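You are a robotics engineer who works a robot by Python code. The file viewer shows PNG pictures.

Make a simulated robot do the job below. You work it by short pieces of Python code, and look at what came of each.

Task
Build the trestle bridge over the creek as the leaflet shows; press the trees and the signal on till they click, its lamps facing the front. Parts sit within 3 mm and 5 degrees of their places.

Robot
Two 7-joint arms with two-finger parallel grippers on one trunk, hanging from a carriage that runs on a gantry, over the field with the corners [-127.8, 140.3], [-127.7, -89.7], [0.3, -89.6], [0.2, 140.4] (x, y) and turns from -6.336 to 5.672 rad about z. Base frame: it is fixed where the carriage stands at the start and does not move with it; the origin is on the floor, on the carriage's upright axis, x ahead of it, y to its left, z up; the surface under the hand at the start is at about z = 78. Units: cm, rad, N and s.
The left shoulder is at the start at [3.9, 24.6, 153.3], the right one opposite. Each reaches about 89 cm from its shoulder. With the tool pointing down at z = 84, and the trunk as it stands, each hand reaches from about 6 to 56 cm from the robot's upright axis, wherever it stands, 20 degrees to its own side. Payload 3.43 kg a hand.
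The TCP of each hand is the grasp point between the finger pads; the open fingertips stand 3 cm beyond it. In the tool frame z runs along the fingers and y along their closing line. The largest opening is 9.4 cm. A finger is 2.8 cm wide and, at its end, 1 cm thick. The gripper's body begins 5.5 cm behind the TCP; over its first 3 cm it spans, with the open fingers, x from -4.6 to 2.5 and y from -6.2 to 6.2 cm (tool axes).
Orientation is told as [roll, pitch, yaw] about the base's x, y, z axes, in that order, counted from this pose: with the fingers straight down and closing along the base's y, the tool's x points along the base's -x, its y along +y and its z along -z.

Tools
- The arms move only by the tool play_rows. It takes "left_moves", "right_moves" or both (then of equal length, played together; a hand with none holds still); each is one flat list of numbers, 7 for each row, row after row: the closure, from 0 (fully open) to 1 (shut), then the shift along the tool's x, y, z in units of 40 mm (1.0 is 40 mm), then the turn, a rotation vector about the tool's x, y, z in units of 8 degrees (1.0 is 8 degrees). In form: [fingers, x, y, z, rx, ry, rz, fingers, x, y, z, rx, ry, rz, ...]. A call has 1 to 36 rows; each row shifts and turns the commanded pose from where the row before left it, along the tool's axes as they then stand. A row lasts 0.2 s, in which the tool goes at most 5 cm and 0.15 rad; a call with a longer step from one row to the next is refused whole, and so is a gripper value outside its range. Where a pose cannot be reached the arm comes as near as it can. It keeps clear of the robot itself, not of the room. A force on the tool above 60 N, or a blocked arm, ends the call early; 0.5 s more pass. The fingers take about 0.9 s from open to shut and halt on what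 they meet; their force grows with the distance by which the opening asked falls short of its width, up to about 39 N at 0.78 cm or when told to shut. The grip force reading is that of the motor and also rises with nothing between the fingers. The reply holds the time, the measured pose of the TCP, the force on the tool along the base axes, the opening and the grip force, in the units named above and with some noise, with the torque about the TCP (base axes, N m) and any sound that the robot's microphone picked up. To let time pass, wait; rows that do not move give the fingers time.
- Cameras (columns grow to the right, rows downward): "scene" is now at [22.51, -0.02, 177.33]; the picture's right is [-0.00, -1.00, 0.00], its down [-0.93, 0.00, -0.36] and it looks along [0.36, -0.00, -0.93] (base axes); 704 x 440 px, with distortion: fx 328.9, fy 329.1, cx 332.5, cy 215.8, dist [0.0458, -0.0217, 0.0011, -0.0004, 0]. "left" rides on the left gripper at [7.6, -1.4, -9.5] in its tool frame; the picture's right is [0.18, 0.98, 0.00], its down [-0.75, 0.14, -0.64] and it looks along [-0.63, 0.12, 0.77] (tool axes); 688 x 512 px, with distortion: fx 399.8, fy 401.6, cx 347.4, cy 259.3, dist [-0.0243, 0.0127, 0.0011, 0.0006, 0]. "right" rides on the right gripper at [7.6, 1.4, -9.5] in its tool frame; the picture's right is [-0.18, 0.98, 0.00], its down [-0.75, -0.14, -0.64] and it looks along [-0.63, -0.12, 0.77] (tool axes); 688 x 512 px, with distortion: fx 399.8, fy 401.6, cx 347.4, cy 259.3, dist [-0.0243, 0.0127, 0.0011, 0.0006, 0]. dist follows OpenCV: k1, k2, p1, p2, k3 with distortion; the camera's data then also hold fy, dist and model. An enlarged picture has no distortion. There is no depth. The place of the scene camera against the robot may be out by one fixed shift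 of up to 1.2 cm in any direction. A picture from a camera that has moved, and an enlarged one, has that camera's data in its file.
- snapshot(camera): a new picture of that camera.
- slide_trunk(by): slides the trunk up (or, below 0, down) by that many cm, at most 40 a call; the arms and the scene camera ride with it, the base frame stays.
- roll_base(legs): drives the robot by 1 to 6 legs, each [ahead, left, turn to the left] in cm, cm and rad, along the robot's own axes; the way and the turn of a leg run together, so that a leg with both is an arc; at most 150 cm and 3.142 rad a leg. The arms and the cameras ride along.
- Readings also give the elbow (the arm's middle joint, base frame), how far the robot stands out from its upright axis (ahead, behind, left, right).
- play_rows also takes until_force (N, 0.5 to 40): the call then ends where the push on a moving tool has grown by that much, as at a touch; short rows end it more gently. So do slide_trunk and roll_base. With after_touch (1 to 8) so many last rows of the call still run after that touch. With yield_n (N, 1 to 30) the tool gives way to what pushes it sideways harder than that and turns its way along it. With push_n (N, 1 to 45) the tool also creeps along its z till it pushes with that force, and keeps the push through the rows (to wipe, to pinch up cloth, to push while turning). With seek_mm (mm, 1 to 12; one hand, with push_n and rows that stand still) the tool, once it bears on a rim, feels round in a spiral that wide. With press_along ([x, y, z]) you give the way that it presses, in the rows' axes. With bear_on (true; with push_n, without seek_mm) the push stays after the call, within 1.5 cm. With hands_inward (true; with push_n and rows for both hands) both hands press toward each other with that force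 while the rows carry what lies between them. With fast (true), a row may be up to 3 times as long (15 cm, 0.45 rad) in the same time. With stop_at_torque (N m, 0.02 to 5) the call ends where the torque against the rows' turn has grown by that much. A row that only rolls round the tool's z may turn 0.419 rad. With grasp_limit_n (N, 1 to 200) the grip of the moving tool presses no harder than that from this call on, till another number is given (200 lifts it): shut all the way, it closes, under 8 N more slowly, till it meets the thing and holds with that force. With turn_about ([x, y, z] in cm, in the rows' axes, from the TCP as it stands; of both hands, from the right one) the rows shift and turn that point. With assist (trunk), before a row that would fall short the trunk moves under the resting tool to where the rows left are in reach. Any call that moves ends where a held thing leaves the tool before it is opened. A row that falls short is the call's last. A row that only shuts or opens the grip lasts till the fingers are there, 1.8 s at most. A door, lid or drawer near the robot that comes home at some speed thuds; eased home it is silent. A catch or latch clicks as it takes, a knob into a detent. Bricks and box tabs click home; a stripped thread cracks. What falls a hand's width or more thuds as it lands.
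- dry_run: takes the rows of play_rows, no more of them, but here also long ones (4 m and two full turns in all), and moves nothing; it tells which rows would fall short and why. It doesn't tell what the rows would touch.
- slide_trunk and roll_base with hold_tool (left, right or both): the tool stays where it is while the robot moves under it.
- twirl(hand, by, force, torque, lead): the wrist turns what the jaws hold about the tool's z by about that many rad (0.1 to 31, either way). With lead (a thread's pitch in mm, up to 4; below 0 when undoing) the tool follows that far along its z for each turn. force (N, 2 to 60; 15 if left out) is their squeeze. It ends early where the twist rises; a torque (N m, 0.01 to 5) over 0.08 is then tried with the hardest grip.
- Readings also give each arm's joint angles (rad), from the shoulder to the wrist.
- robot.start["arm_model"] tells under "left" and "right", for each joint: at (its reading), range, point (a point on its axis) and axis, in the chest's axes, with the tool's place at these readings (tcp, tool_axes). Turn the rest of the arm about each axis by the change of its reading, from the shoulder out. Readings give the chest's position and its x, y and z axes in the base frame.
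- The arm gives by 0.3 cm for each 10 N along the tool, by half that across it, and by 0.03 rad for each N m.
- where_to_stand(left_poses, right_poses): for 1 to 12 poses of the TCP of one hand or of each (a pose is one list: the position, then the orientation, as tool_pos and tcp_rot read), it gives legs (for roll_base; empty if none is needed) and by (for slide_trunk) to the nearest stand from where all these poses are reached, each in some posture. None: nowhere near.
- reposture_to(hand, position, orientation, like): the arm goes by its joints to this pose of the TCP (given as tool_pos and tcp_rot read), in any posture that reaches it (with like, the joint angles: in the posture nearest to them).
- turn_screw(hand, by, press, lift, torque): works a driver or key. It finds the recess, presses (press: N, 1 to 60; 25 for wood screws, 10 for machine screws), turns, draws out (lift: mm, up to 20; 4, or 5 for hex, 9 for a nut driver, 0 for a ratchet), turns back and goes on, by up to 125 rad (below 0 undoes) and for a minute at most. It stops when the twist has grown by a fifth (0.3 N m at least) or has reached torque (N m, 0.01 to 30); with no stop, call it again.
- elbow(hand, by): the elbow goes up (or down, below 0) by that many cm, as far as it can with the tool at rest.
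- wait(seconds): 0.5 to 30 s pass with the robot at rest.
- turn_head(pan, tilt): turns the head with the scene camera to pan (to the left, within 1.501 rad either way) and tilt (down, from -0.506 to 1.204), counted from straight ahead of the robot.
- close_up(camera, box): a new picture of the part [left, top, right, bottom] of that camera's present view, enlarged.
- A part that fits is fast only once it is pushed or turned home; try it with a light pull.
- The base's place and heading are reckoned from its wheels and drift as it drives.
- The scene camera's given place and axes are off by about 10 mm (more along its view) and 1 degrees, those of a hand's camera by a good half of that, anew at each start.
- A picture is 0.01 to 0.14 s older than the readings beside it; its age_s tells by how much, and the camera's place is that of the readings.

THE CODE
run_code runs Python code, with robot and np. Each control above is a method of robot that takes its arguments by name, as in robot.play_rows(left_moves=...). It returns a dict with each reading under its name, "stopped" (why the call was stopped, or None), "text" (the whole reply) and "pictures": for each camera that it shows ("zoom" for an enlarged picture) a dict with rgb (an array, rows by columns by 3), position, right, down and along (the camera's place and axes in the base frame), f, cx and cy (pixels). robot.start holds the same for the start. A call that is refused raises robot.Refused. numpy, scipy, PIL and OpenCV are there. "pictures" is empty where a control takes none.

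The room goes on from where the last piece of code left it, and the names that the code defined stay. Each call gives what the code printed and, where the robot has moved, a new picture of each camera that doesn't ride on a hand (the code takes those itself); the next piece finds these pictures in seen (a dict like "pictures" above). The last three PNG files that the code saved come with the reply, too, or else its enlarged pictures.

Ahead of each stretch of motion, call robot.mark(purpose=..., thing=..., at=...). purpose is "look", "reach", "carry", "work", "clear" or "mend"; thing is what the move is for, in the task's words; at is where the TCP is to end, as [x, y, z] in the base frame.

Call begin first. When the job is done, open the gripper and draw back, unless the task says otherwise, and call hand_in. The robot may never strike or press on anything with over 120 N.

Request:
begin()

```text
The code runs in /workdir/runs/start0.
clock: 0.0
left_tool_pos: [59.89, 11.14, 113.32]
left_tcp_rot: [-0.001, -0.001, 0.0]
left_contact_force: [-0.3, -0.5, -0.1]
left_moment: [0.02, -0.02, 0.01]
left_grip_width: 9.4
left_grasp_force: 0.1
left_joint angles: [0.585, -0.126, -0.216, 1.206, 0.072, -1.803, 0.18]
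left_elbow: [25.18, 20.05, 127.02]
right_tool_pos: [25.41, -19.39, 108.71]
right_tcp_rot: [-0.001, -0.001, 0.001]
right_contact_force: [0.5, -0.1, 0.2]
right_moment: [0.04, 0.01, 0.0]
right_grip_width: 9.39
right_grasp_force: 0.1
right_joint angles: [-0.497, 0.101, -0.194, 2.314, -0.023, -1.808, 0.241]
right_elbow: [-9.86, -27.5, 122.12]
trunk travel left (down, up): [-76.6, 1.5]
robot x, y, heading: [-0.11, 0.07, 0.004]
stands out: [64.5, 16.4, 31.0, 33.3]
chest position: [-0.02, -0.09, 153.32]
chest axes: [[1.0, 0.0, 0.0], [0.0, 1.0, 0.0], [0.0, 0.0, 1.0]]
head pan, tilt: [-0.003, 1.201]
at 0 s; pictures: scene
```

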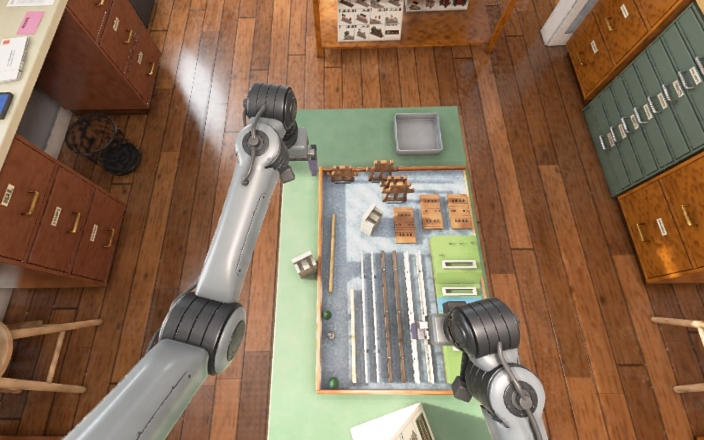

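```python
import numpy as np
from PIL import Image
print(robot.start.keys())
s=robot.start['pictures']['scene']
print({k:v for k,v in s.items() if k!='rgb'})
a=robot.close_up(camera='scene',box=[280,140,500,300])
b=robot.close_up(camera='scene',box=[280,270,500,440])
c=robot.close_up(camera='scene',box=[310,0,490,70])
print(a['text'])
print(robot.start['arm_model'])
```

```text
dict_keys(['stopped', 'text', 'clock', 'left_tool_pos', 'left_tcp_rot', 'left_contact_force', 'left_moment', 'left_grip_width', 'left_grasp_force', 'left_joint angles', 'left_elbow', 'right_tool_pos', 'right_tcp_rot', 'right_contact_force', 'right_moment', 'right_grip_width', 'right_grasp_force', 'right_joint angles', 'right_elbow', 'trunk travel left (down, up)', 'robot x, y, heading', 'stands out', 'chest position', 'chest axes', 'head pan, tilt', 'pictures', 'arm_model'])
{'position': array([ 2.2510e+01, -2.0000e-02,  1.7733e+02]), 'right': array([-0.0033, -1.    ,  0.    ]), 'down': array([-0.932 ,  0.0031, -0.3624]), 'along': array([ 0.3624, -0.0012, -0.932 ]), 'f': 328.9, 'cx': 332.5, 'cy': 215.8, 'fy': 329.1, 'dist': array([ 0.0458, -0.0217,  0.0011, -0.0004,  0.    ]), 'model': 'radial', 'age_s': 0.106}
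2.77 times; it has an f, cx and cy of its own
{'left': {'at': [0.58521, -0.12601, -0.21677, 1.20515, 0.07173, -1.80258, 0.17977], 'range': [[-1.15192, 2.96706], [-0.40143, 2.56563], [-2.56563, 2.56563], [0.03491, 2.51327], [-1.46608, 1.46608], [-2.00713, 2.00713], [-3.00197, 3.00197]], 'point': [[4.0, 17.32, 0.0], [4.0, 24.62, 0.0], [9.57, 23.34, -8.4], [25.06, 19.69, -26.26], [52.44, 12.65, -22.82], [59.92, 11.29, -21.02], [59.92, 11.29, -26.52]], 'axis': [[0.0, -1.0, 0.0], [0.8336, 0.0, 0.5523], [-0.5479, 0.1257, 0.827], [-0.247, -0.9689, -0.0165], [-0.226, 0.0411, 0.9733], [-0.1789, -0.9839, 0.0], [0.0, 0.0, 1.0]], 'slides': [False, False, False, False, False, False, False], 'tcp': [59.93, 11.29, -40.02], 'tool_axes': [[-1.0, 0.0, 0.0], [0.0, 1.0, 0.0], [0.0, 0.0, -1.0]]}, 'right': {'at': [-0.49812, 0.10071, -0.19408, 2.315, -0.02356, -1.80781, 0.24103], 'range': [[-1.15192, 2.96706], [-0.40143, 2.56563], [-2.56563, 2.56563], [0.03491, 2.51327], [-1.46608, 1.46608], [-2.00713, 2.00713], [-3.00197, 3.00197]], 'point': [[4.0, -17.32, 0.0], [4.0, -24.62, 0.0], [-0.83, -25.64, -8.88], [-9.44, -27.42, -31.13], [18.14, -21.33, -27.52], [25.52, -19.51, -25.69], [25.52, -19.51, -31.19]], 'axis': [[0.0, -1.0, 0.0], [-0.8785, 0.0, 0.4777], [-0.4753, -0.1005, -0.8741], [0.2165, -0.9763, -0.0055], [0.2281, 0.0561, -0.972], [0.2388, -0.9711, 0.0], [0.0001, 0.0, -1.0]], 'slides': [False, False, False, False, False, False, False], 'tcp': [25.52, -19.51, -44.69], 'tool_axes': [[-1.0, -0.0001, -0.0001], [-0.0001, 1.0, 0.0], [0.0001, 0.0, -1.0]]}}
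at 0 s; pictures: 002_zoom.png, 003_zoom.png, 004_zoom.png
```

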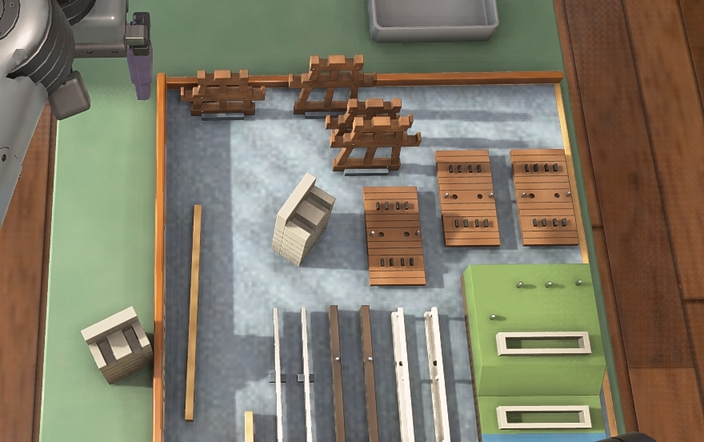

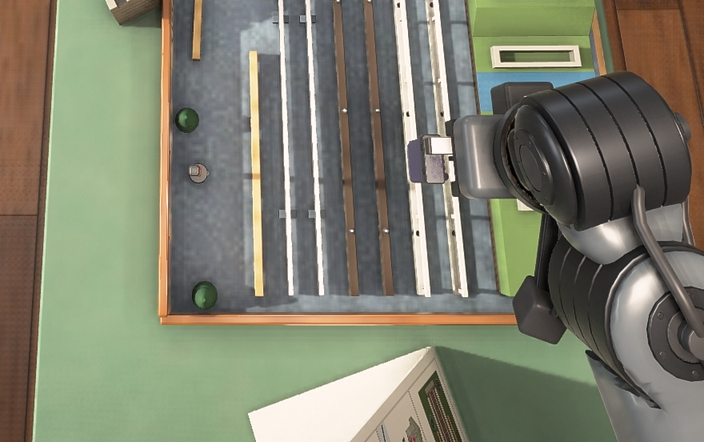

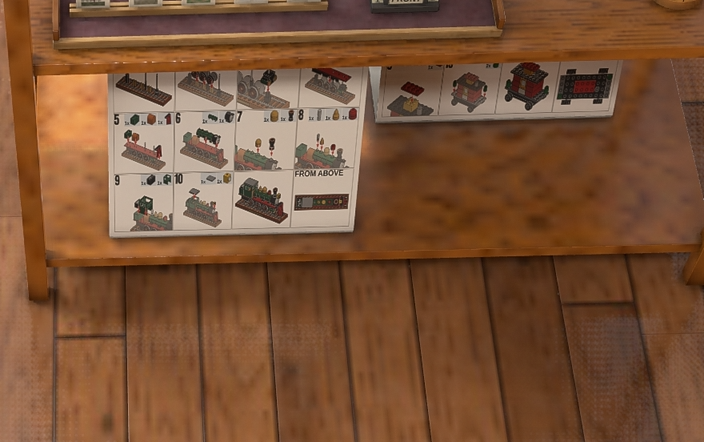

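```python
def save(p,name):
    Image.fromarray(p['rgb']).save(name)
l=robot.snapshot(camera='left'); r=robot.snapshot(camera='right')
print(l['text'],l.keys())
save(l['pictures']['left'],'l.png'); save(r['pictures']['right'],'r.png')
c=robot.close_up(camera='scene',box=[340,385,460,440])
save(c['pictures']['zoom'],'z.png')
for p in (l['pictures']['left'],r['pictures']['right']):print({k:v for k,v in p.items() if k!='rgb'})
```

```text
taken dict_keys(['stopped', 'text', 'taken', 'pictures'])
{'position': array([ 52.24,   9.85, 122.97]), 'right': array([-1.842e-01,  9.829e-01, -5.000e-04]), 'down': array([0.7533, 0.1414, 0.6423]), 'along': array([ 0.6313,  0.118 , -0.7665]), 'f': 399.8, 'cx': 347.4, 'cy': 259.3, 'fy': 401.6, 'dist': array([-0.0243,  0.0127,  0.0011,  0.0006,  0.    ]), 'model': 'radial', 'age_s': 0.077}
{'position': array([ 17.7 , -18.15, 118.13]), 'right': array([0.1829, 0.9831, 0.0011]), 'down': array([ 0.7534, -0.1409,  0.6422]), 'along': array([ 0.6315, -0.1167, -0.7665]), 'f': 399.8, 'cx': 347.4, 'cy': 259.3, 'fy': 401.6, 'dist': array([-0.0243,  0.0127,  0.0011,  0.0006,  0.    ]), 'model': 'radial', 'age_s': 0.105}
at 0 s; pictures: l.png, r.png, z.png
```

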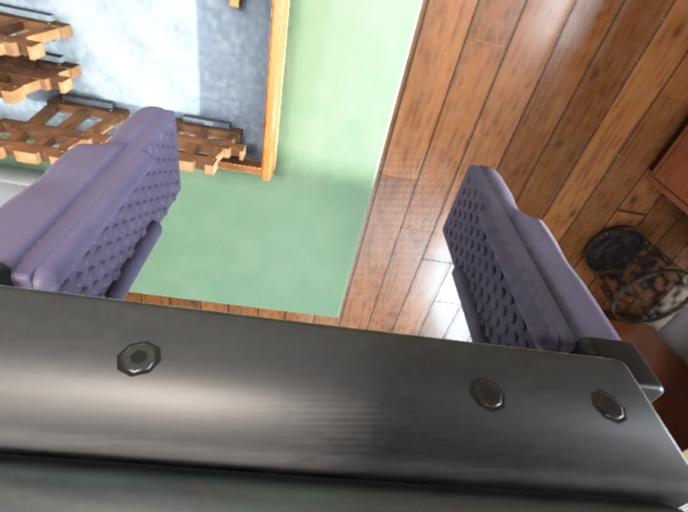

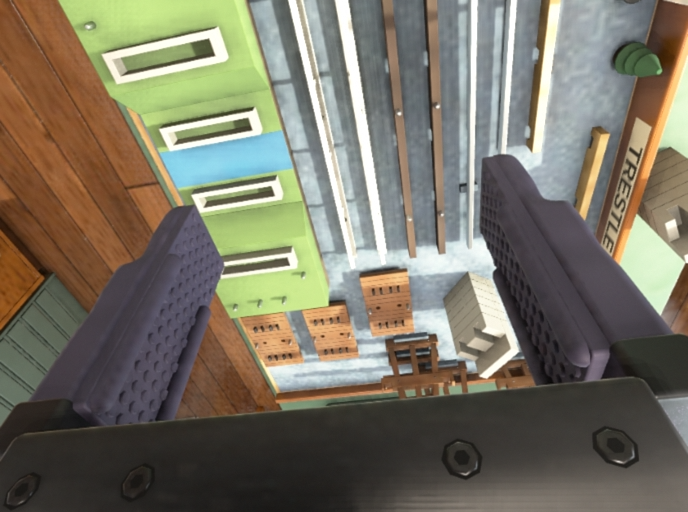

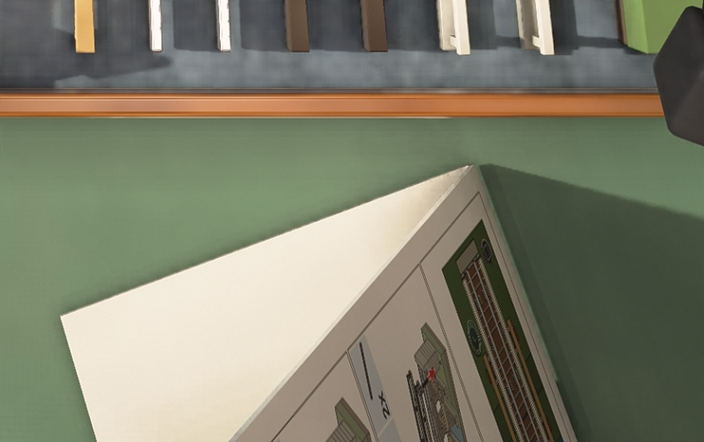

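```python
import cv2, pickle
from scipy.spatial.transform import Rotation as Rot
np.set_printoptions(precision=2,suppress=True,linewidth=150)
def KD(p):
    K=np.array([[p['f'],0,p['cx']],[0,p.get('fy',p['f']),p['cy']],[0,0,1.]])
    D=np.array(p.get('dist',np.zeros(5)),float)
    return K,D
def Rc(p):
    M=np.array([p['right'],p['down'],p['along']],float).T
    u,_,vt=np.linalg.svd(M); return u@vt
def ray(p,uv):
    K,D=KD(p)
    n=cv2.undistortPoints(np.array(uv,float).reshape(-1,1,2),K,D).reshape(-1,2)
    d=np.c_[n,np.ones(len(n))]@Rc(p).T
    return d/np.linalg.norm(d,axis=1)[:,None]
def onz(p,uv,z):
    d=ray(p,uv); o=np.array(p['position'])
    t=(np.array(z)-o[2])/d[:,2]
    return (o+d*t[:,None]).squeeze()
def proj(p,X):
    K,D=KD(p); X=np.array(X,float).reshape(-1,3)
    c=(X-p['position'])@Rc(p)
    return cv2.projectPoints(c,np.zeros(3),np.zeros(3),K,D)[0].reshape(-1,2).squeeze()
def tri(obs):
    A=np.zeros((3,3));b=np.zeros(3);L=[]
    for p,uv in obs:
        d=ray(p,uv)[0];o=np.array(p['position']);M=np.eye(3)-np.outer(d,d);A+=M;b+=M@o;L.append((M,o))
    X=np.linalg.solve(A,b)
    return X,np.array([np.linalg.norm(M@(X-o)) for M,o in L])
S0=robot.start['pictures']['scene'];L0=l['pictures']['left'];R0=r['pictures']['right']
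print(onz(S0,[[318,168],[468,167],[317,393],[300,108],[457,106],[267,440],[490,300],[432,236],[476,236]],78))
print(onz(S0,[[423,404],[351,430],[440,440]],78))
z=c['pictures']['zoom']
print(onz(z,[[478,166],[62,317],[585,440]],78))
for box in ([320,155,420,215],[385,185,485,250],[420,225,495,305]):
    robot.close_up(camera='scene',box=box)
```

```text
[[ 78.74   4.77  78.  ]
 [ 78.86 -46.46  78.  ]
 [ 10.78   4.12  78.  ]
 [103.9   11.71  78.  ]
 [104.41 -46.19  78.  ]
 [  0.54  16.57  78.  ]
 [ 34.68 -46.01  78.  ]
 [ 54.21 -31.5   78.  ]
 [ 54.2  -45.21  78.  ]]
[[  8.27 -23.68  78.  ]
 [  2.53  -4.69  78.  ]
 [  0.45 -27.08  78.  ]]
[[  8.52 -23.3   78.  ]
 [  2.79  -4.59  78.  ]
 [ -1.81 -26.84  78.  ]]
at 0 s; pictures: 008_zoom.png, 009_zoom.png, 010_zoom.png
```

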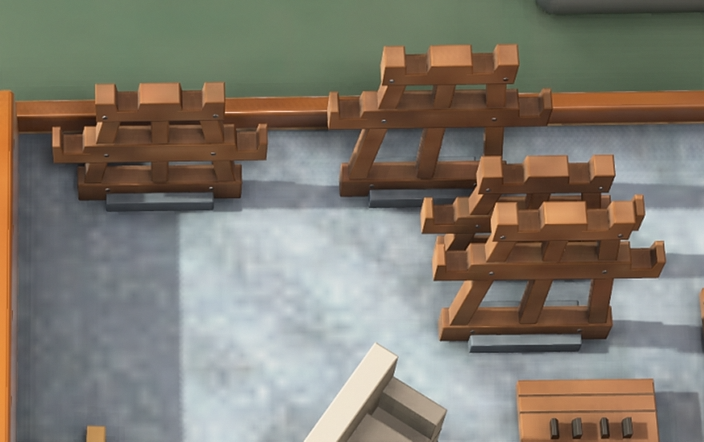

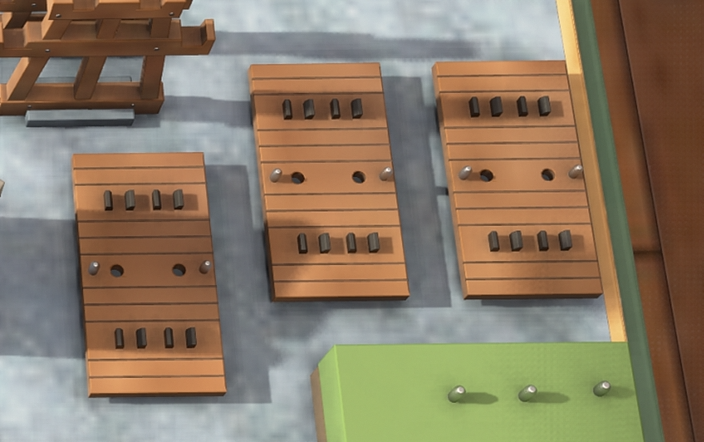

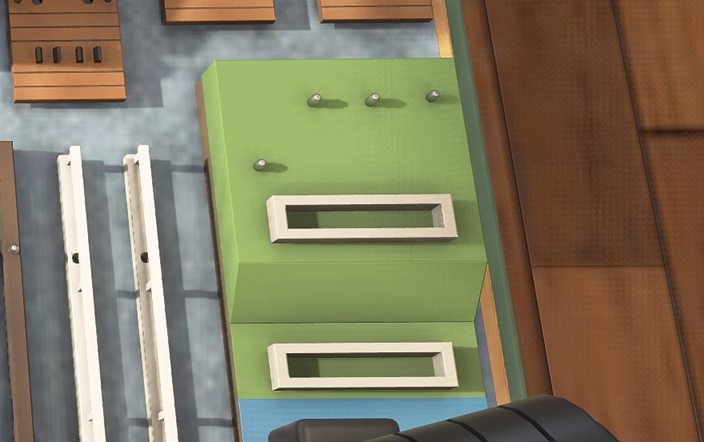

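```python
R00=np.diag([-1.,1,-1])
def rpy2R(a): return Rot.from_euler('xyz',a).as_matrix()@R00
def R2rpy(R): return Rot.from_matrix(R@R00).as_euler('xyz')
ST={'last':robot.start}
def upd(res):
    if 'left_tool_pos' in res: ST['last']=res
    return res
def pose(h,res=None):
    res=res or ST['last']
    return np.array(res[h+'_tool_pos'],float),rpy2R(res[h+'_tcp_rot'])
GR={'left':0.0,'right':0.0}
def rows_from(p0,R0_,seq):
    out=[];p,R=p0,R0_
    for q,Q,g in seq:
        d=R.T@(q-p)/4.0; w=Rot.from_matrix(R.T@Q).as_rotvec()/np.radians(8)
        out+= [float(np.clip(g,0,1))]+[float(x) for x in d]+[float(x) for x in w]
        p,R=q,Q
    return out
def smooth_path(p0,R0_,g0,wps,v=3.5,w=0.12,blend=3.0,nmin=2,acc=1.2):
    # wps: list of (pos,R,grip); corners rounded, speed eased
    P=[np.array(p0,float)]+[np.array(x[0],float) for x in wps]; Rs=[R0_]+[x[1] for x in wps]; G=[g0]+[x[2] for x in wps]
    seg=[]
    for i in range(len(wps)):
        a=np.linalg.norm(Rot.from_matrix(Rs[i].T@Rs[i+1]).as_rotvec())
        seg.append(max(np.linalg.norm(P[i+1]-P[i]),a*v/w,1e-3))
    cs=np.r_[0,np.cumsum(seg)];T=cs[-1]
    def lin(s):
        i=min(np.searchsorted(cs,s,side='right')-1,len(seg)-1);i=max(i,0);t=(s-cs[i])/seg[i]
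        return P[i]+(P[i+1]-P[i])*t, Rs[i]@Rot.from_rotvec(Rot.from_matrix(Rs[i].T@Rs[i+1]).as_rotvec()*t).as_matrix(), G[i]+(G[i+1]-G[i])*t
    def at(s):
        p,R,g=lin(s)
        for i in range(1,len(seg)):
            b=min(blend,seg[i-1]/2,seg[i]/2)
            if abs(s-cs[i])<b:
                t=(s-cs[i]+b)/(2*b);A=lin(cs[i]-b)[0];B=lin(cs[i]+b)[0]
                p=(1-t)**2*A+2*t*(1-t)*P[i]+t*t*B
        return p,R,g
    n=nmin
    while True:
        k=np.arange(n);sp=np.minimum(np.minimum((k+.6)*acc,(n-k-.4)*acc),v)
        if sp.sum()>=T:break
        n+=1
    ss=np.cumsum(sp)/sp.sum()*T
    return [at(min(s,T)) for s in ss]
def brief(res,h):
    print(h,'pos',np.array(res[h+'_tool_pos']),'rot',res[h+'_tcp_rot'],'F',res[h+'_contact_force'],'M',res[h+'_moment'],'w',res[h+'_grip_width'],'gf',res[h+'_grasp_force'],'elb',res[h+'_elbow'],'stop',res['stopped'])
    t=res['text']
    ex=[x for x in t.split('\n') if not any(x.startswith(k) for k in ('clock','left_','right_','trunk travel','robot x','stands out','chest','head pan'))]
    if ex: print('  ',' | '.join(ex))
def plan(h,wps,**kw):
    p,R=pose(h)
    seq=smooth_path(p,R,GR[h],wps,**kw)
    return rows_from(p,R,seq),seq
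def dry(h,wps,**kw):
    rows,seq=plan(h,wps,**kw)
    r_=robot.dry_run(**{h+'_moves':rows[:36*7]}); print(len(seq),'rows:',r_['text']); return r_
def go(h,wps,opts=None,hold=0,**kw):
    rows,seq=plan(h,wps,**kw)
    rows+= [rows[-7],0,0,0,0,0,0]*hold
    while rows:
        res=upd(robot.play_rows(**{h+'_moves':rows[:252]},**(opts or {}))); GR[h]=rows[:252][-7]; rows=rows[252:]
        if res['stopped']:break
    brief(res,h); return res
# apex of card
d=ray(z,[131.8,559])[0];o=z['position'];A=np.array([8.52,-23.3]);B=np.array([2.79,-4.59]);n=np.array([B[1]-A[1],A[0]-B[0]])
t=((A-o[:2])@n)/(d[:2]@n);print('apex',o+d*t)
Rl=rpy2R([0,-0.45,2.05])
print(Rl)
cam=np.array([1,-64,118.]);tcp=cam-Rl@np.array([7.6,1.4,-9.5]);print(tcp, Rl@np.array([-.63,-.12,.77]))
dry('right',[([24,-42,110],rpy2R([0,-0.1,0.9]),0),(tcp,Rl,0)])
```

```text
apex [  2.93  -5.04 109.01]
[[ 0.42 -0.89 -0.2 ]
 [-0.8  -0.46  0.39]
 [-0.43  0.   -0.9 ]]
[ -2.82 -53.62 112.75] [-0.31  0.86 -0.42]
21 rows: right hand would fall short: row 2, 3, 4, 5, 6, 7, 8, 9, 13, 14, 15, 16, 17, 18, 19, 20, 21 (row 2: the arm would meet the robot's body; short by 1.2 cm and 0.052 rad; another posture of the arm reaches the last pose; with assist the robot looks for a place from which the rows are in reach)
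at 0 s; pictures: scene
```

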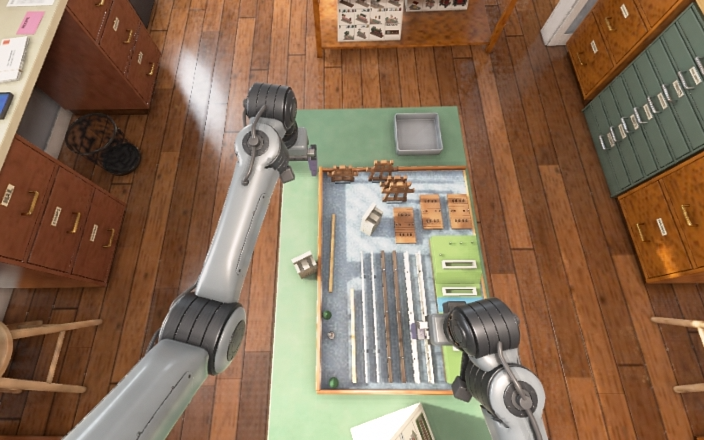

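```python
PICS={}
def zoom(cam,box,name=None):
    p=robot.close_up(camera=cam,box=[int(x) for x in box])['pictures']['zoom']
    if name: PICS[name]=p
    return p
def mosaic(cam,box,k=5.0,name=None):
    # stitched, undistorted enlarged picture with one virtual pinhole camera
    full=robot.snapshot(camera=cam)['pictures'][cam]
    H,W=full['rgb'].shape[:2]
    l_,t_,r_,b_=box
    V={'position':full['position'],'right':full['right'],'down':full['down'],'along':full['along'],'f':full['f']*k,'fy':full['f']*k,'cx':(full['cx']-l_)*k,'cy':(full['cy']-t_)*k}
    w,h=int((r_-l_)*k),int((b_-t_)*k)
    acc=np.zeros((h,w,3));ws=np.zeros((h,w))
    tw,th=W/k,H/k
    nx=int(np.ceil((r_-l_-tw)/(tw*.8)))+1 if r_-l_>tw else 1; ny=int(np.ceil((b_-t_-th)/(th*.8)))+1 if b_-t_>th else 1
    for x0 in np.linspace(l_,max(l_,r_-tw),nx):
        for y0 in np.linspace(t_,max(t_,b_-th),ny):
            p=zoom(cam,[x0,y0,min(W,x0+tw),min(H,y0+th)])
            Hm=KD(V)[0]@Rc(V).T@Rc(p)@np.linalg.inv(KD(p)[0])
            hh,ww=p['rgb'].shape[:2]
            wt=np.minimum.outer(np.minimum(np.arange(hh),np.arange(hh)[::-1]),np.minimum(np.arange(ww),np.arange(ww)[::-1])).astype(np.float32)**2
            a=cv2.warpPerspective(p['rgb'].astype(np.float32),Hm,(w,h),flags=cv2.INTER_CUBIC);m=cv2.warpPerspective(wt,Hm,(w,h))
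            acc+=a*m[...,None];ws+=m
    V['rgb']=np.clip(acc/np.maximum(ws,1e-6)[...,None],0,255).astype(np.uint8)
    if name: PICS[name]=V
    return V
p=zoom('scene',[385,185,485,250]);print({k:v for k,v in p.items() if k!='rgb'},p['rgb'].shape)
M0=mosaic('scene',[285,145,495,405],5.5,'M0');save(M0,'M0.png')
MR0=mosaic('right',[40,0,688,400],2.2,'MR0');save(MR0,'MR0.png')
ML0=mosaic('left',[0,0,430,320],2.5,'ML0');save(ML0,'ML0.png')
```

```text
{'position': array([ 22.51,  -0.02, 177.33]), 'right': array([-0., -1.,  0.]), 'down': array([-0.93,  0.  , -0.36]), 'along': array([ 0.36, -0.  , -0.93]), 'f': 2240.3, 'cx': -341.5, 'cy': 209.3, 'age_s': 0.106} (442, 704, 3)
at 0 s; pictures: M0.png, MR0.png, ML0.png
```

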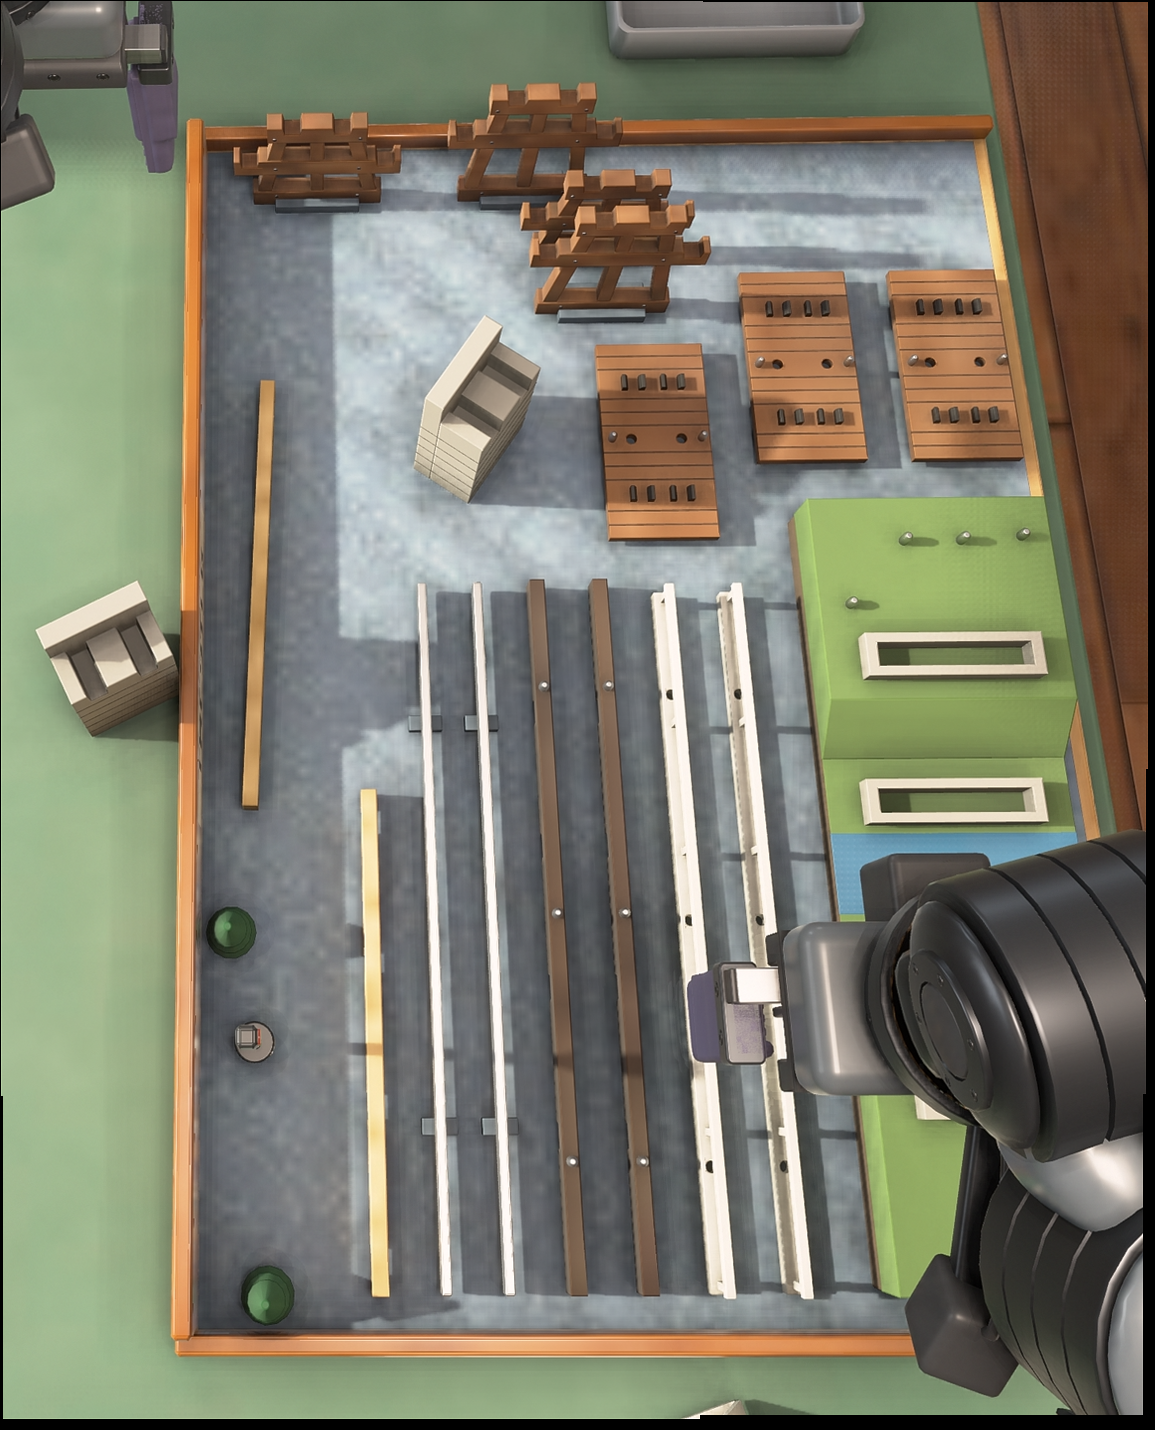

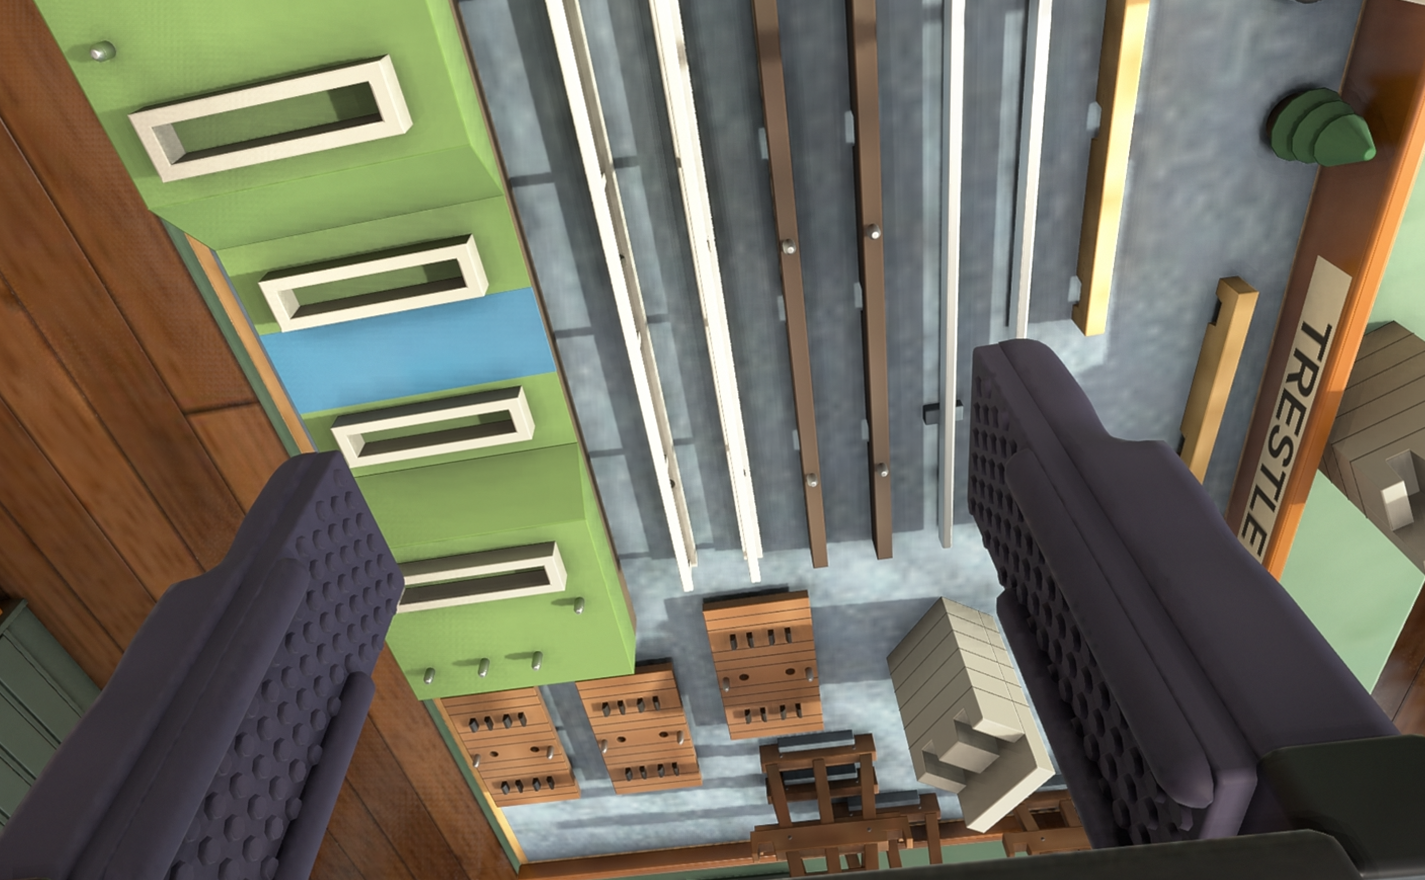

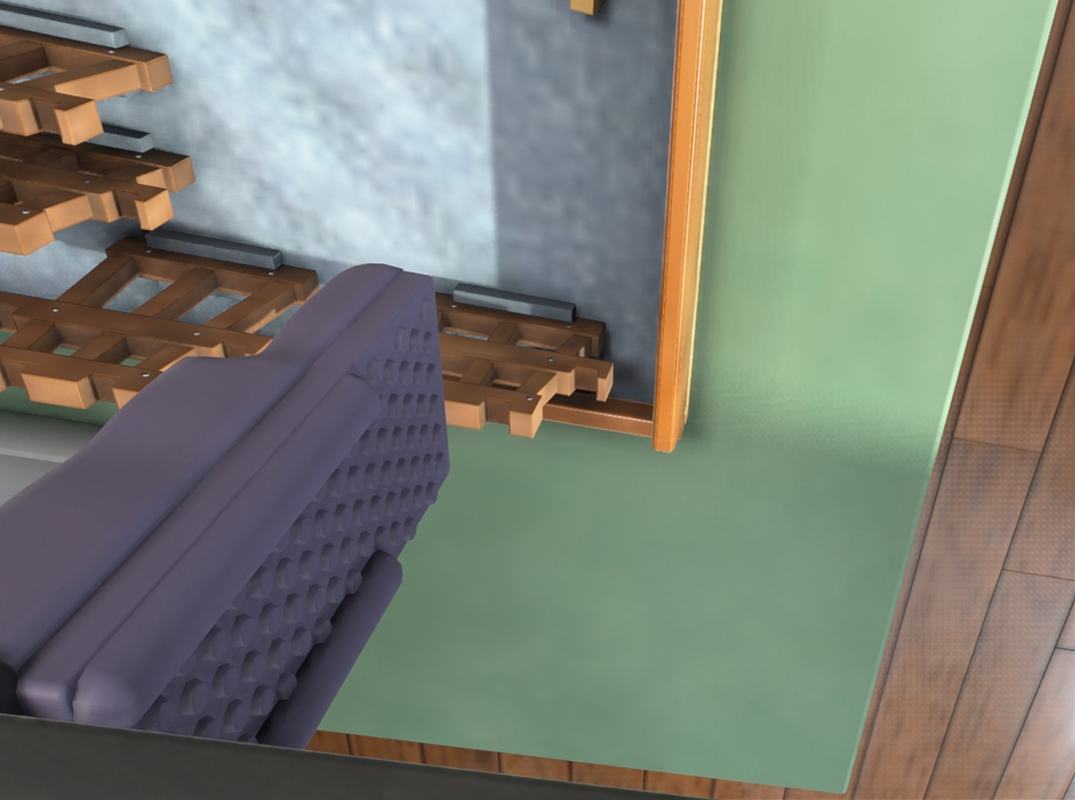

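```python
pairs={'strA pin far':((544,685),(883,470)),'strB pin far':((609,685),(812,481)),'strA pin mid':((558,912),(874,231)),'strB pin mid':((626,912),(789,246)),
'peg1':((906,536),(537,662)),'peg2':((964,535),(483,668)),'peg3':((1024,533),(429,677)),'peg4':((853,600),(579,606)),
'sock4 c':((861,632),(566,589)),'sock3 c':((861,779),(535,437)),'sock3 d':((1046,778),(352,469)),
'deck1 c':((596,345),(822,728)),'deck1 d':((609,539),(807,591)),'tree tip':((230,930),(1371,152)),'brace':((368,790),(1095,333)),'abut':((486,317),(1054,771))}
for k,(a,b) in pairs.items():
    X,e=tri([(M0,a),(MR0,b)]);print(k,X,e)
AM=robot.start['arm_model']
def fk(h,q):
    m=AM[h];T=np.eye(4);pts=[]
    for i in range(7):
        ax=np.array(m['axis'][i]);ax=ax/np.linalg.norm(ax);pt=np.array(m['point'][i])
        pts.append(T[:3,:3]@pt+T[:3,3])
        R=Rot.from_rotvec(ax*(q[i]-m['at'][i])).as_matrix();E=np.eye(4);E[:3,:3]=R;E[:3,3]=pt-R@pt;T=T@E
    return T[:3,:3]@np.array(m['tcp'])+T[:3,3],T[:3,:3]@np.array(m['tool_axes']).T,np.array(pts)
from scipy.optimize import least_squares
def ik(h,p,R,chest,head,q0):
    Rz=Rot.from_euler('z',head).as_matrix();pl=Rz.T@(np.array(p)-chest);Rl=Rz.T@R
    rg=np.array(AM[h]['range']);q0=np.clip(q0,rg[:,0]+.01,rg[:,1]-.01)
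    def f(q):
        a,B,_=fk(h,q);return np.r_[a-pl,20*Rot.from_matrix(B.T@Rl).as_rotvec(),0.05*(q-q0)]
    s=least_squares(f,q0,bounds=(rg[:,0],rg[:,1]))
    return s.x,np.linalg.norm(s.fun[:6]),(fk(h,s.x)[2]@Rz.T+chest)
```

```text
strA pin far [ 41.43 -13.79  85.22] [0.96 0.96]
strB pin far [ 41.49 -17.05  85.11] [1.02 1.02]
strA pin mid [ 29.99 -13.79  87.11] [0.77 0.77]
strB pin mid [ 29.96 -16.89  87.22] [0.88 0.88]
peg1 [ 49.72 -32.83  85.56] [1.22 1.22]
peg2 [ 50.01 -36.07  85.09] [1.24 1.24]
peg3 [ 50.27 -39.36  84.86] [1.25 1.25]
peg4 [ 46.11 -29.53  85.8 ] [1.24 1.24]
sock4 c [ 44.28 -29.58  86.49] [1.16 1.16]
sock3 c [ 37.14 -29.34  84.27] [1.22 1.22]
sock3 d [ 37.94 -39.41  82.29] [1.41 1.41]
deck1 c [ 61.41 -18.01  82.96] [1.09 1.09]
deck1 d [ 49.93 -17.9   83.06] [1.1 1.1]
tree tip [29.37  1.55 88.93] [0.3 0.3]
brace [36.13 -5.   85.52] [0.65 0.65]
abut [57.56 -8.9  92.23] [3.21 3.21]
at 0 s; pictures: none, as the robot has not moved
```

```python
T=[((75,-3,86),0),((75,-15,89),0),((67,-20,89),0),((62,-40,83),0),((62,-31,83),0),((56,-21,83),0),((47,-1,83),0),((23,-5,83),0),((33,-10,83),0),((33,-26,83),0),((29,1,84),0),((12,-1,84),0),((45,9,86),0.4),((54,-9,86),-0.9),((50,-37,90),0),((33,-37,92),0),((15,-37,90),0),((15,-41,87),0)]
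q0=np.array(robot.start['left_joint angles'])
for (y0,hd,cz) in [(-25,-0.5,133),(-28,-0.7,133),(-28,-0.7,138),(-22,-0.7,138),(-30,-0.9,138),(-22,-0.9,138),(-22,-0.9,143)]:
    out=[]
    for p_,yw in T:
        q,e,pts=ik('left',p_,rpy2R([0,0,yw]),np.array([0,y0,cz]),hd,q0)
        out.append('%.2f%s'%(q[3],'!' if e>0.1 else ''))
    print(y0,hd,cz,' '.join(out))
w=robot.where_to_stand(left_poses=[list(p_)+[0,0,yw] for p_,yw in [T[i] for i in (0,1,3,6,7,9,11,12,14,15,16,17)]]);print(w['text'])
```

```text
-25 -0.5 133 0.88 0.92 1.31 0.87 1.17 1.59 1.95 2.37 2.25 2.06 2.32 2.42 1.99 1.82 1.61 2.02 2.12 1.93
-28 -0.7 133 1.08 1.19 1.53 1.26 1.45 1.77 2.00 2.34! 2.30 2.21 2.25 2.34 1.98 1.93 1.86 2.23 2.28 2.10
-28 -0.7 138 0.91 1.05 1.41 1.10 1.30 1.63 1.86 2.19 2.07! 2.06 2.06! 2.19 1.86 1.80 1.75 2.12 2.15 1.97
-22 -0.7 138 0.95 1.01 1.35 0.88 1.18 1.57 1.90 2.24 2.15 1.97 2.13! 2.24 1.94 1.80 1.61 1.97 2.00 1.80
-30 -0.9 138 1.00 1.21 1.55 1.35 1.49 1.74 1.85 2.14 2.07! 2.15 1.99! 2.08 1.80 1.85 1.93 2.28 2.26 2.09
-22 -0.9 138 1.10 1.20 1.51 1.15 1.37 1.70 1.94 2.23 2.11! 2.06 2.12! 2.18 1.94 1.88 1.78 2.11 2.09 1.90
-22 -0.9 143 0.90 1.04 1.37 0.96 1.20 1.54 1.78 2.06 2.02 1.90 1.89! 2.02 1.80 1.73 1.65 1.97 1.94 1.73
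legs: [[0.0, -22.5, 0.0], [0.0, 0.0, -1.047]]
by: -20.0
at 0 s; pictures: scene
```

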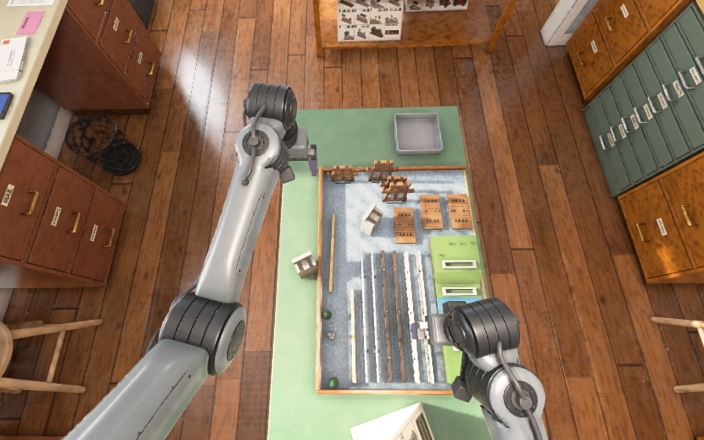

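```python
robot.mark(purpose='reach',thing='working stand in front of the bridge layout and leaflet',at=[55.8,-50.7,113.3])
res=upd(robot.roll_base(legs=[[0,-26,0],[0,0,-0.6]]));print(res['text'])
```

```text
clock: 3.6
left_tool_pos: [55.78, -50.36, 113.27]
left_tcp_rot: [0.001, -0.001, -0.596]
left_contact_force: [0.2, 0.0, -0.1]
left_moment: [-0.01, 0.06, -0.03]
left_grip_width: 9.4
left_grasp_force: 0.1
left_joint angles: [0.585, -0.126, -0.216, 1.204, 0.072, -1.803, 0.18]
left_elbow: [31.94, -23.6, 127.01]
right_tool_pos: [10.07, -56.51, 108.63]
right_tcp_rot: [0.0, 0.001, -0.597]
right_contact_force: [0.0, -0.4, -0.3]
right_moment: [0.04, 0.03, 0.0]
right_grip_width: 9.39
right_grasp_force: 0.0
right_joint angles: [-0.497, 0.101, -0.194, 2.316, -0.023, -1.808, 0.241]
right_elbow: [-23.42, -43.08, 122.09]
trunk travel left (down, up): [-76.6, 1.5]
robot x, y, heading: [-0.39, -26.11, -0.594]
stands out: [64.5, 16.4, 31.0, 33.3]
chest position: [-0.02, -26.09, 153.34]
chest axes: [[0.8271, -0.5621, 0.0], [0.5621, 0.8271, 0.0001], [0.0, 0.0, 1.0]]
head pan, tilt: [-0.003, 1.201]
at 4 s; pictures: scene
```

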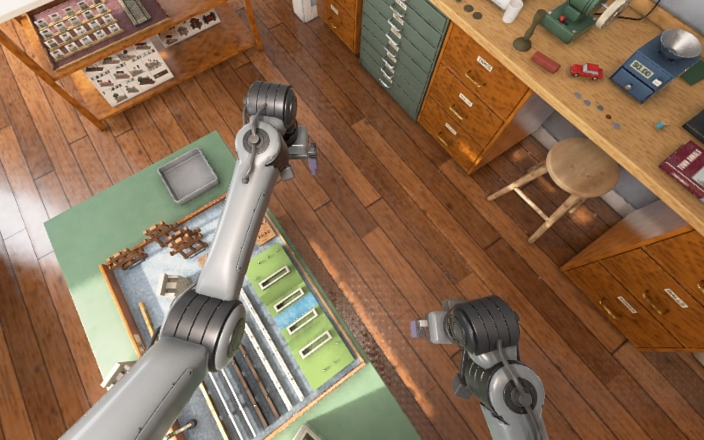

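```python
M1=mosaic('scene',[225,225,380,400],6,'M1');save(M1,'M1.png')
M1a=mosaic('scene',[90,190,290,440],5,'M1a');save(M1a,'M1a.png')
CAM={'left':dict(t=np.array([7.6,-1.4,-9.5])),'right':dict(t=np.array([7.6,1.4,-9.5]))}
for h,P_ in (('left',L0),('right',R0)):
    p_,R_=pose(h,robot.start);CAM[h]['R']=R_.T@Rc(P_);CAM[h]['t_meas']=R_.T@(P_['position']-p_);print(h,CAM[h])
def vcam(h,p,R):
    C=R@CAM[h]['R'];return {'position':p+R@CAM[h]['t'],'right':C[:,0],'down':C[:,1],'along':C[:,2],'f':399.8,'fy':401.6,'cx':347.4,'cy':259.3}
poly=np.array([(0,0),(688,0),(688,290),(620,250),(560,195),(500,150),(475,160),(480,250),(535,380),(180,410),(225,265),(190,200),(110,275),(0,380)],np.float32)
e1=np.array([-.946,-.325,0]);c0=np.array([8.5,-23.3,78]);up=np.array([-5.6,18.3,31])
card=np.array([c0+e1*a+up*b for a in np.linspace(0,48,5) for b in np.linspace(0,1,4)])
nrm=np.cross(up,e1);nrm/=np.linalg.norm(nrm);nrm*=np.sign(nrm[2])
chest=np.array(res['chest position']);head=-0.597;qr=np.array(res['right_joint angles'])
rng=np.random.default_rng(0);best=[]
Rz=Rot.from_euler('z',head).as_matrix();rg=np.array(AM['right']['range'])
for i in range(12000):
    q=np.clip(qr+rng.normal(size=7)*[.4,.35,.5,.4,.6,.5,1.8],rg[:,0]+.15,rg[:,1]-.15)
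    a,B,pts=fk('right',q);p_=Rz@a+chest;R_=Rz@B;V=vcam('right',p_,R_)
    dv=V['position']-card.mean(0);D=np.linalg.norm(dv)
    if dv@nrm/D<0.72 or D>80 or p_[2]<100 or -dv@V['along']/D<0.8:continue
    m=min(cv2.pointPolygonTest(poly,(float(u),float(v)),True) for u,v in proj(V,card))
    if m>-15:best.append((np.linalg.norm((q-qr)*[2,2,1.5,1.5,1,1,.6]),m,q,p_,R2rpy(R_),D,dv@nrm/D))
best.sort(key=lambda x:x[0])
for b in best[:10]:print(b)
```

```text
left {'t': array([ 7.6, -1.4, -9.5]), 'R': array([[ 0.18, -0.75, -0.63],
       [ 0.98,  0.14,  0.12],
       [-0.  , -0.64,  0.77]]), 't_meas': array([ 7.64, -1.3 , -9.66])}
right {'t': array([ 7.6,  1.4, -9.5]), 'R': array([[-0.18, -0.75, -0.63],
       [ 0.98, -0.14, -0.12],
       [-0.  , -0.64,  0.77]]), 't_meas': array([ 7.7 ,  1.24, -9.43])}
at 4 s; pictures: M1.png, M1a.png
```

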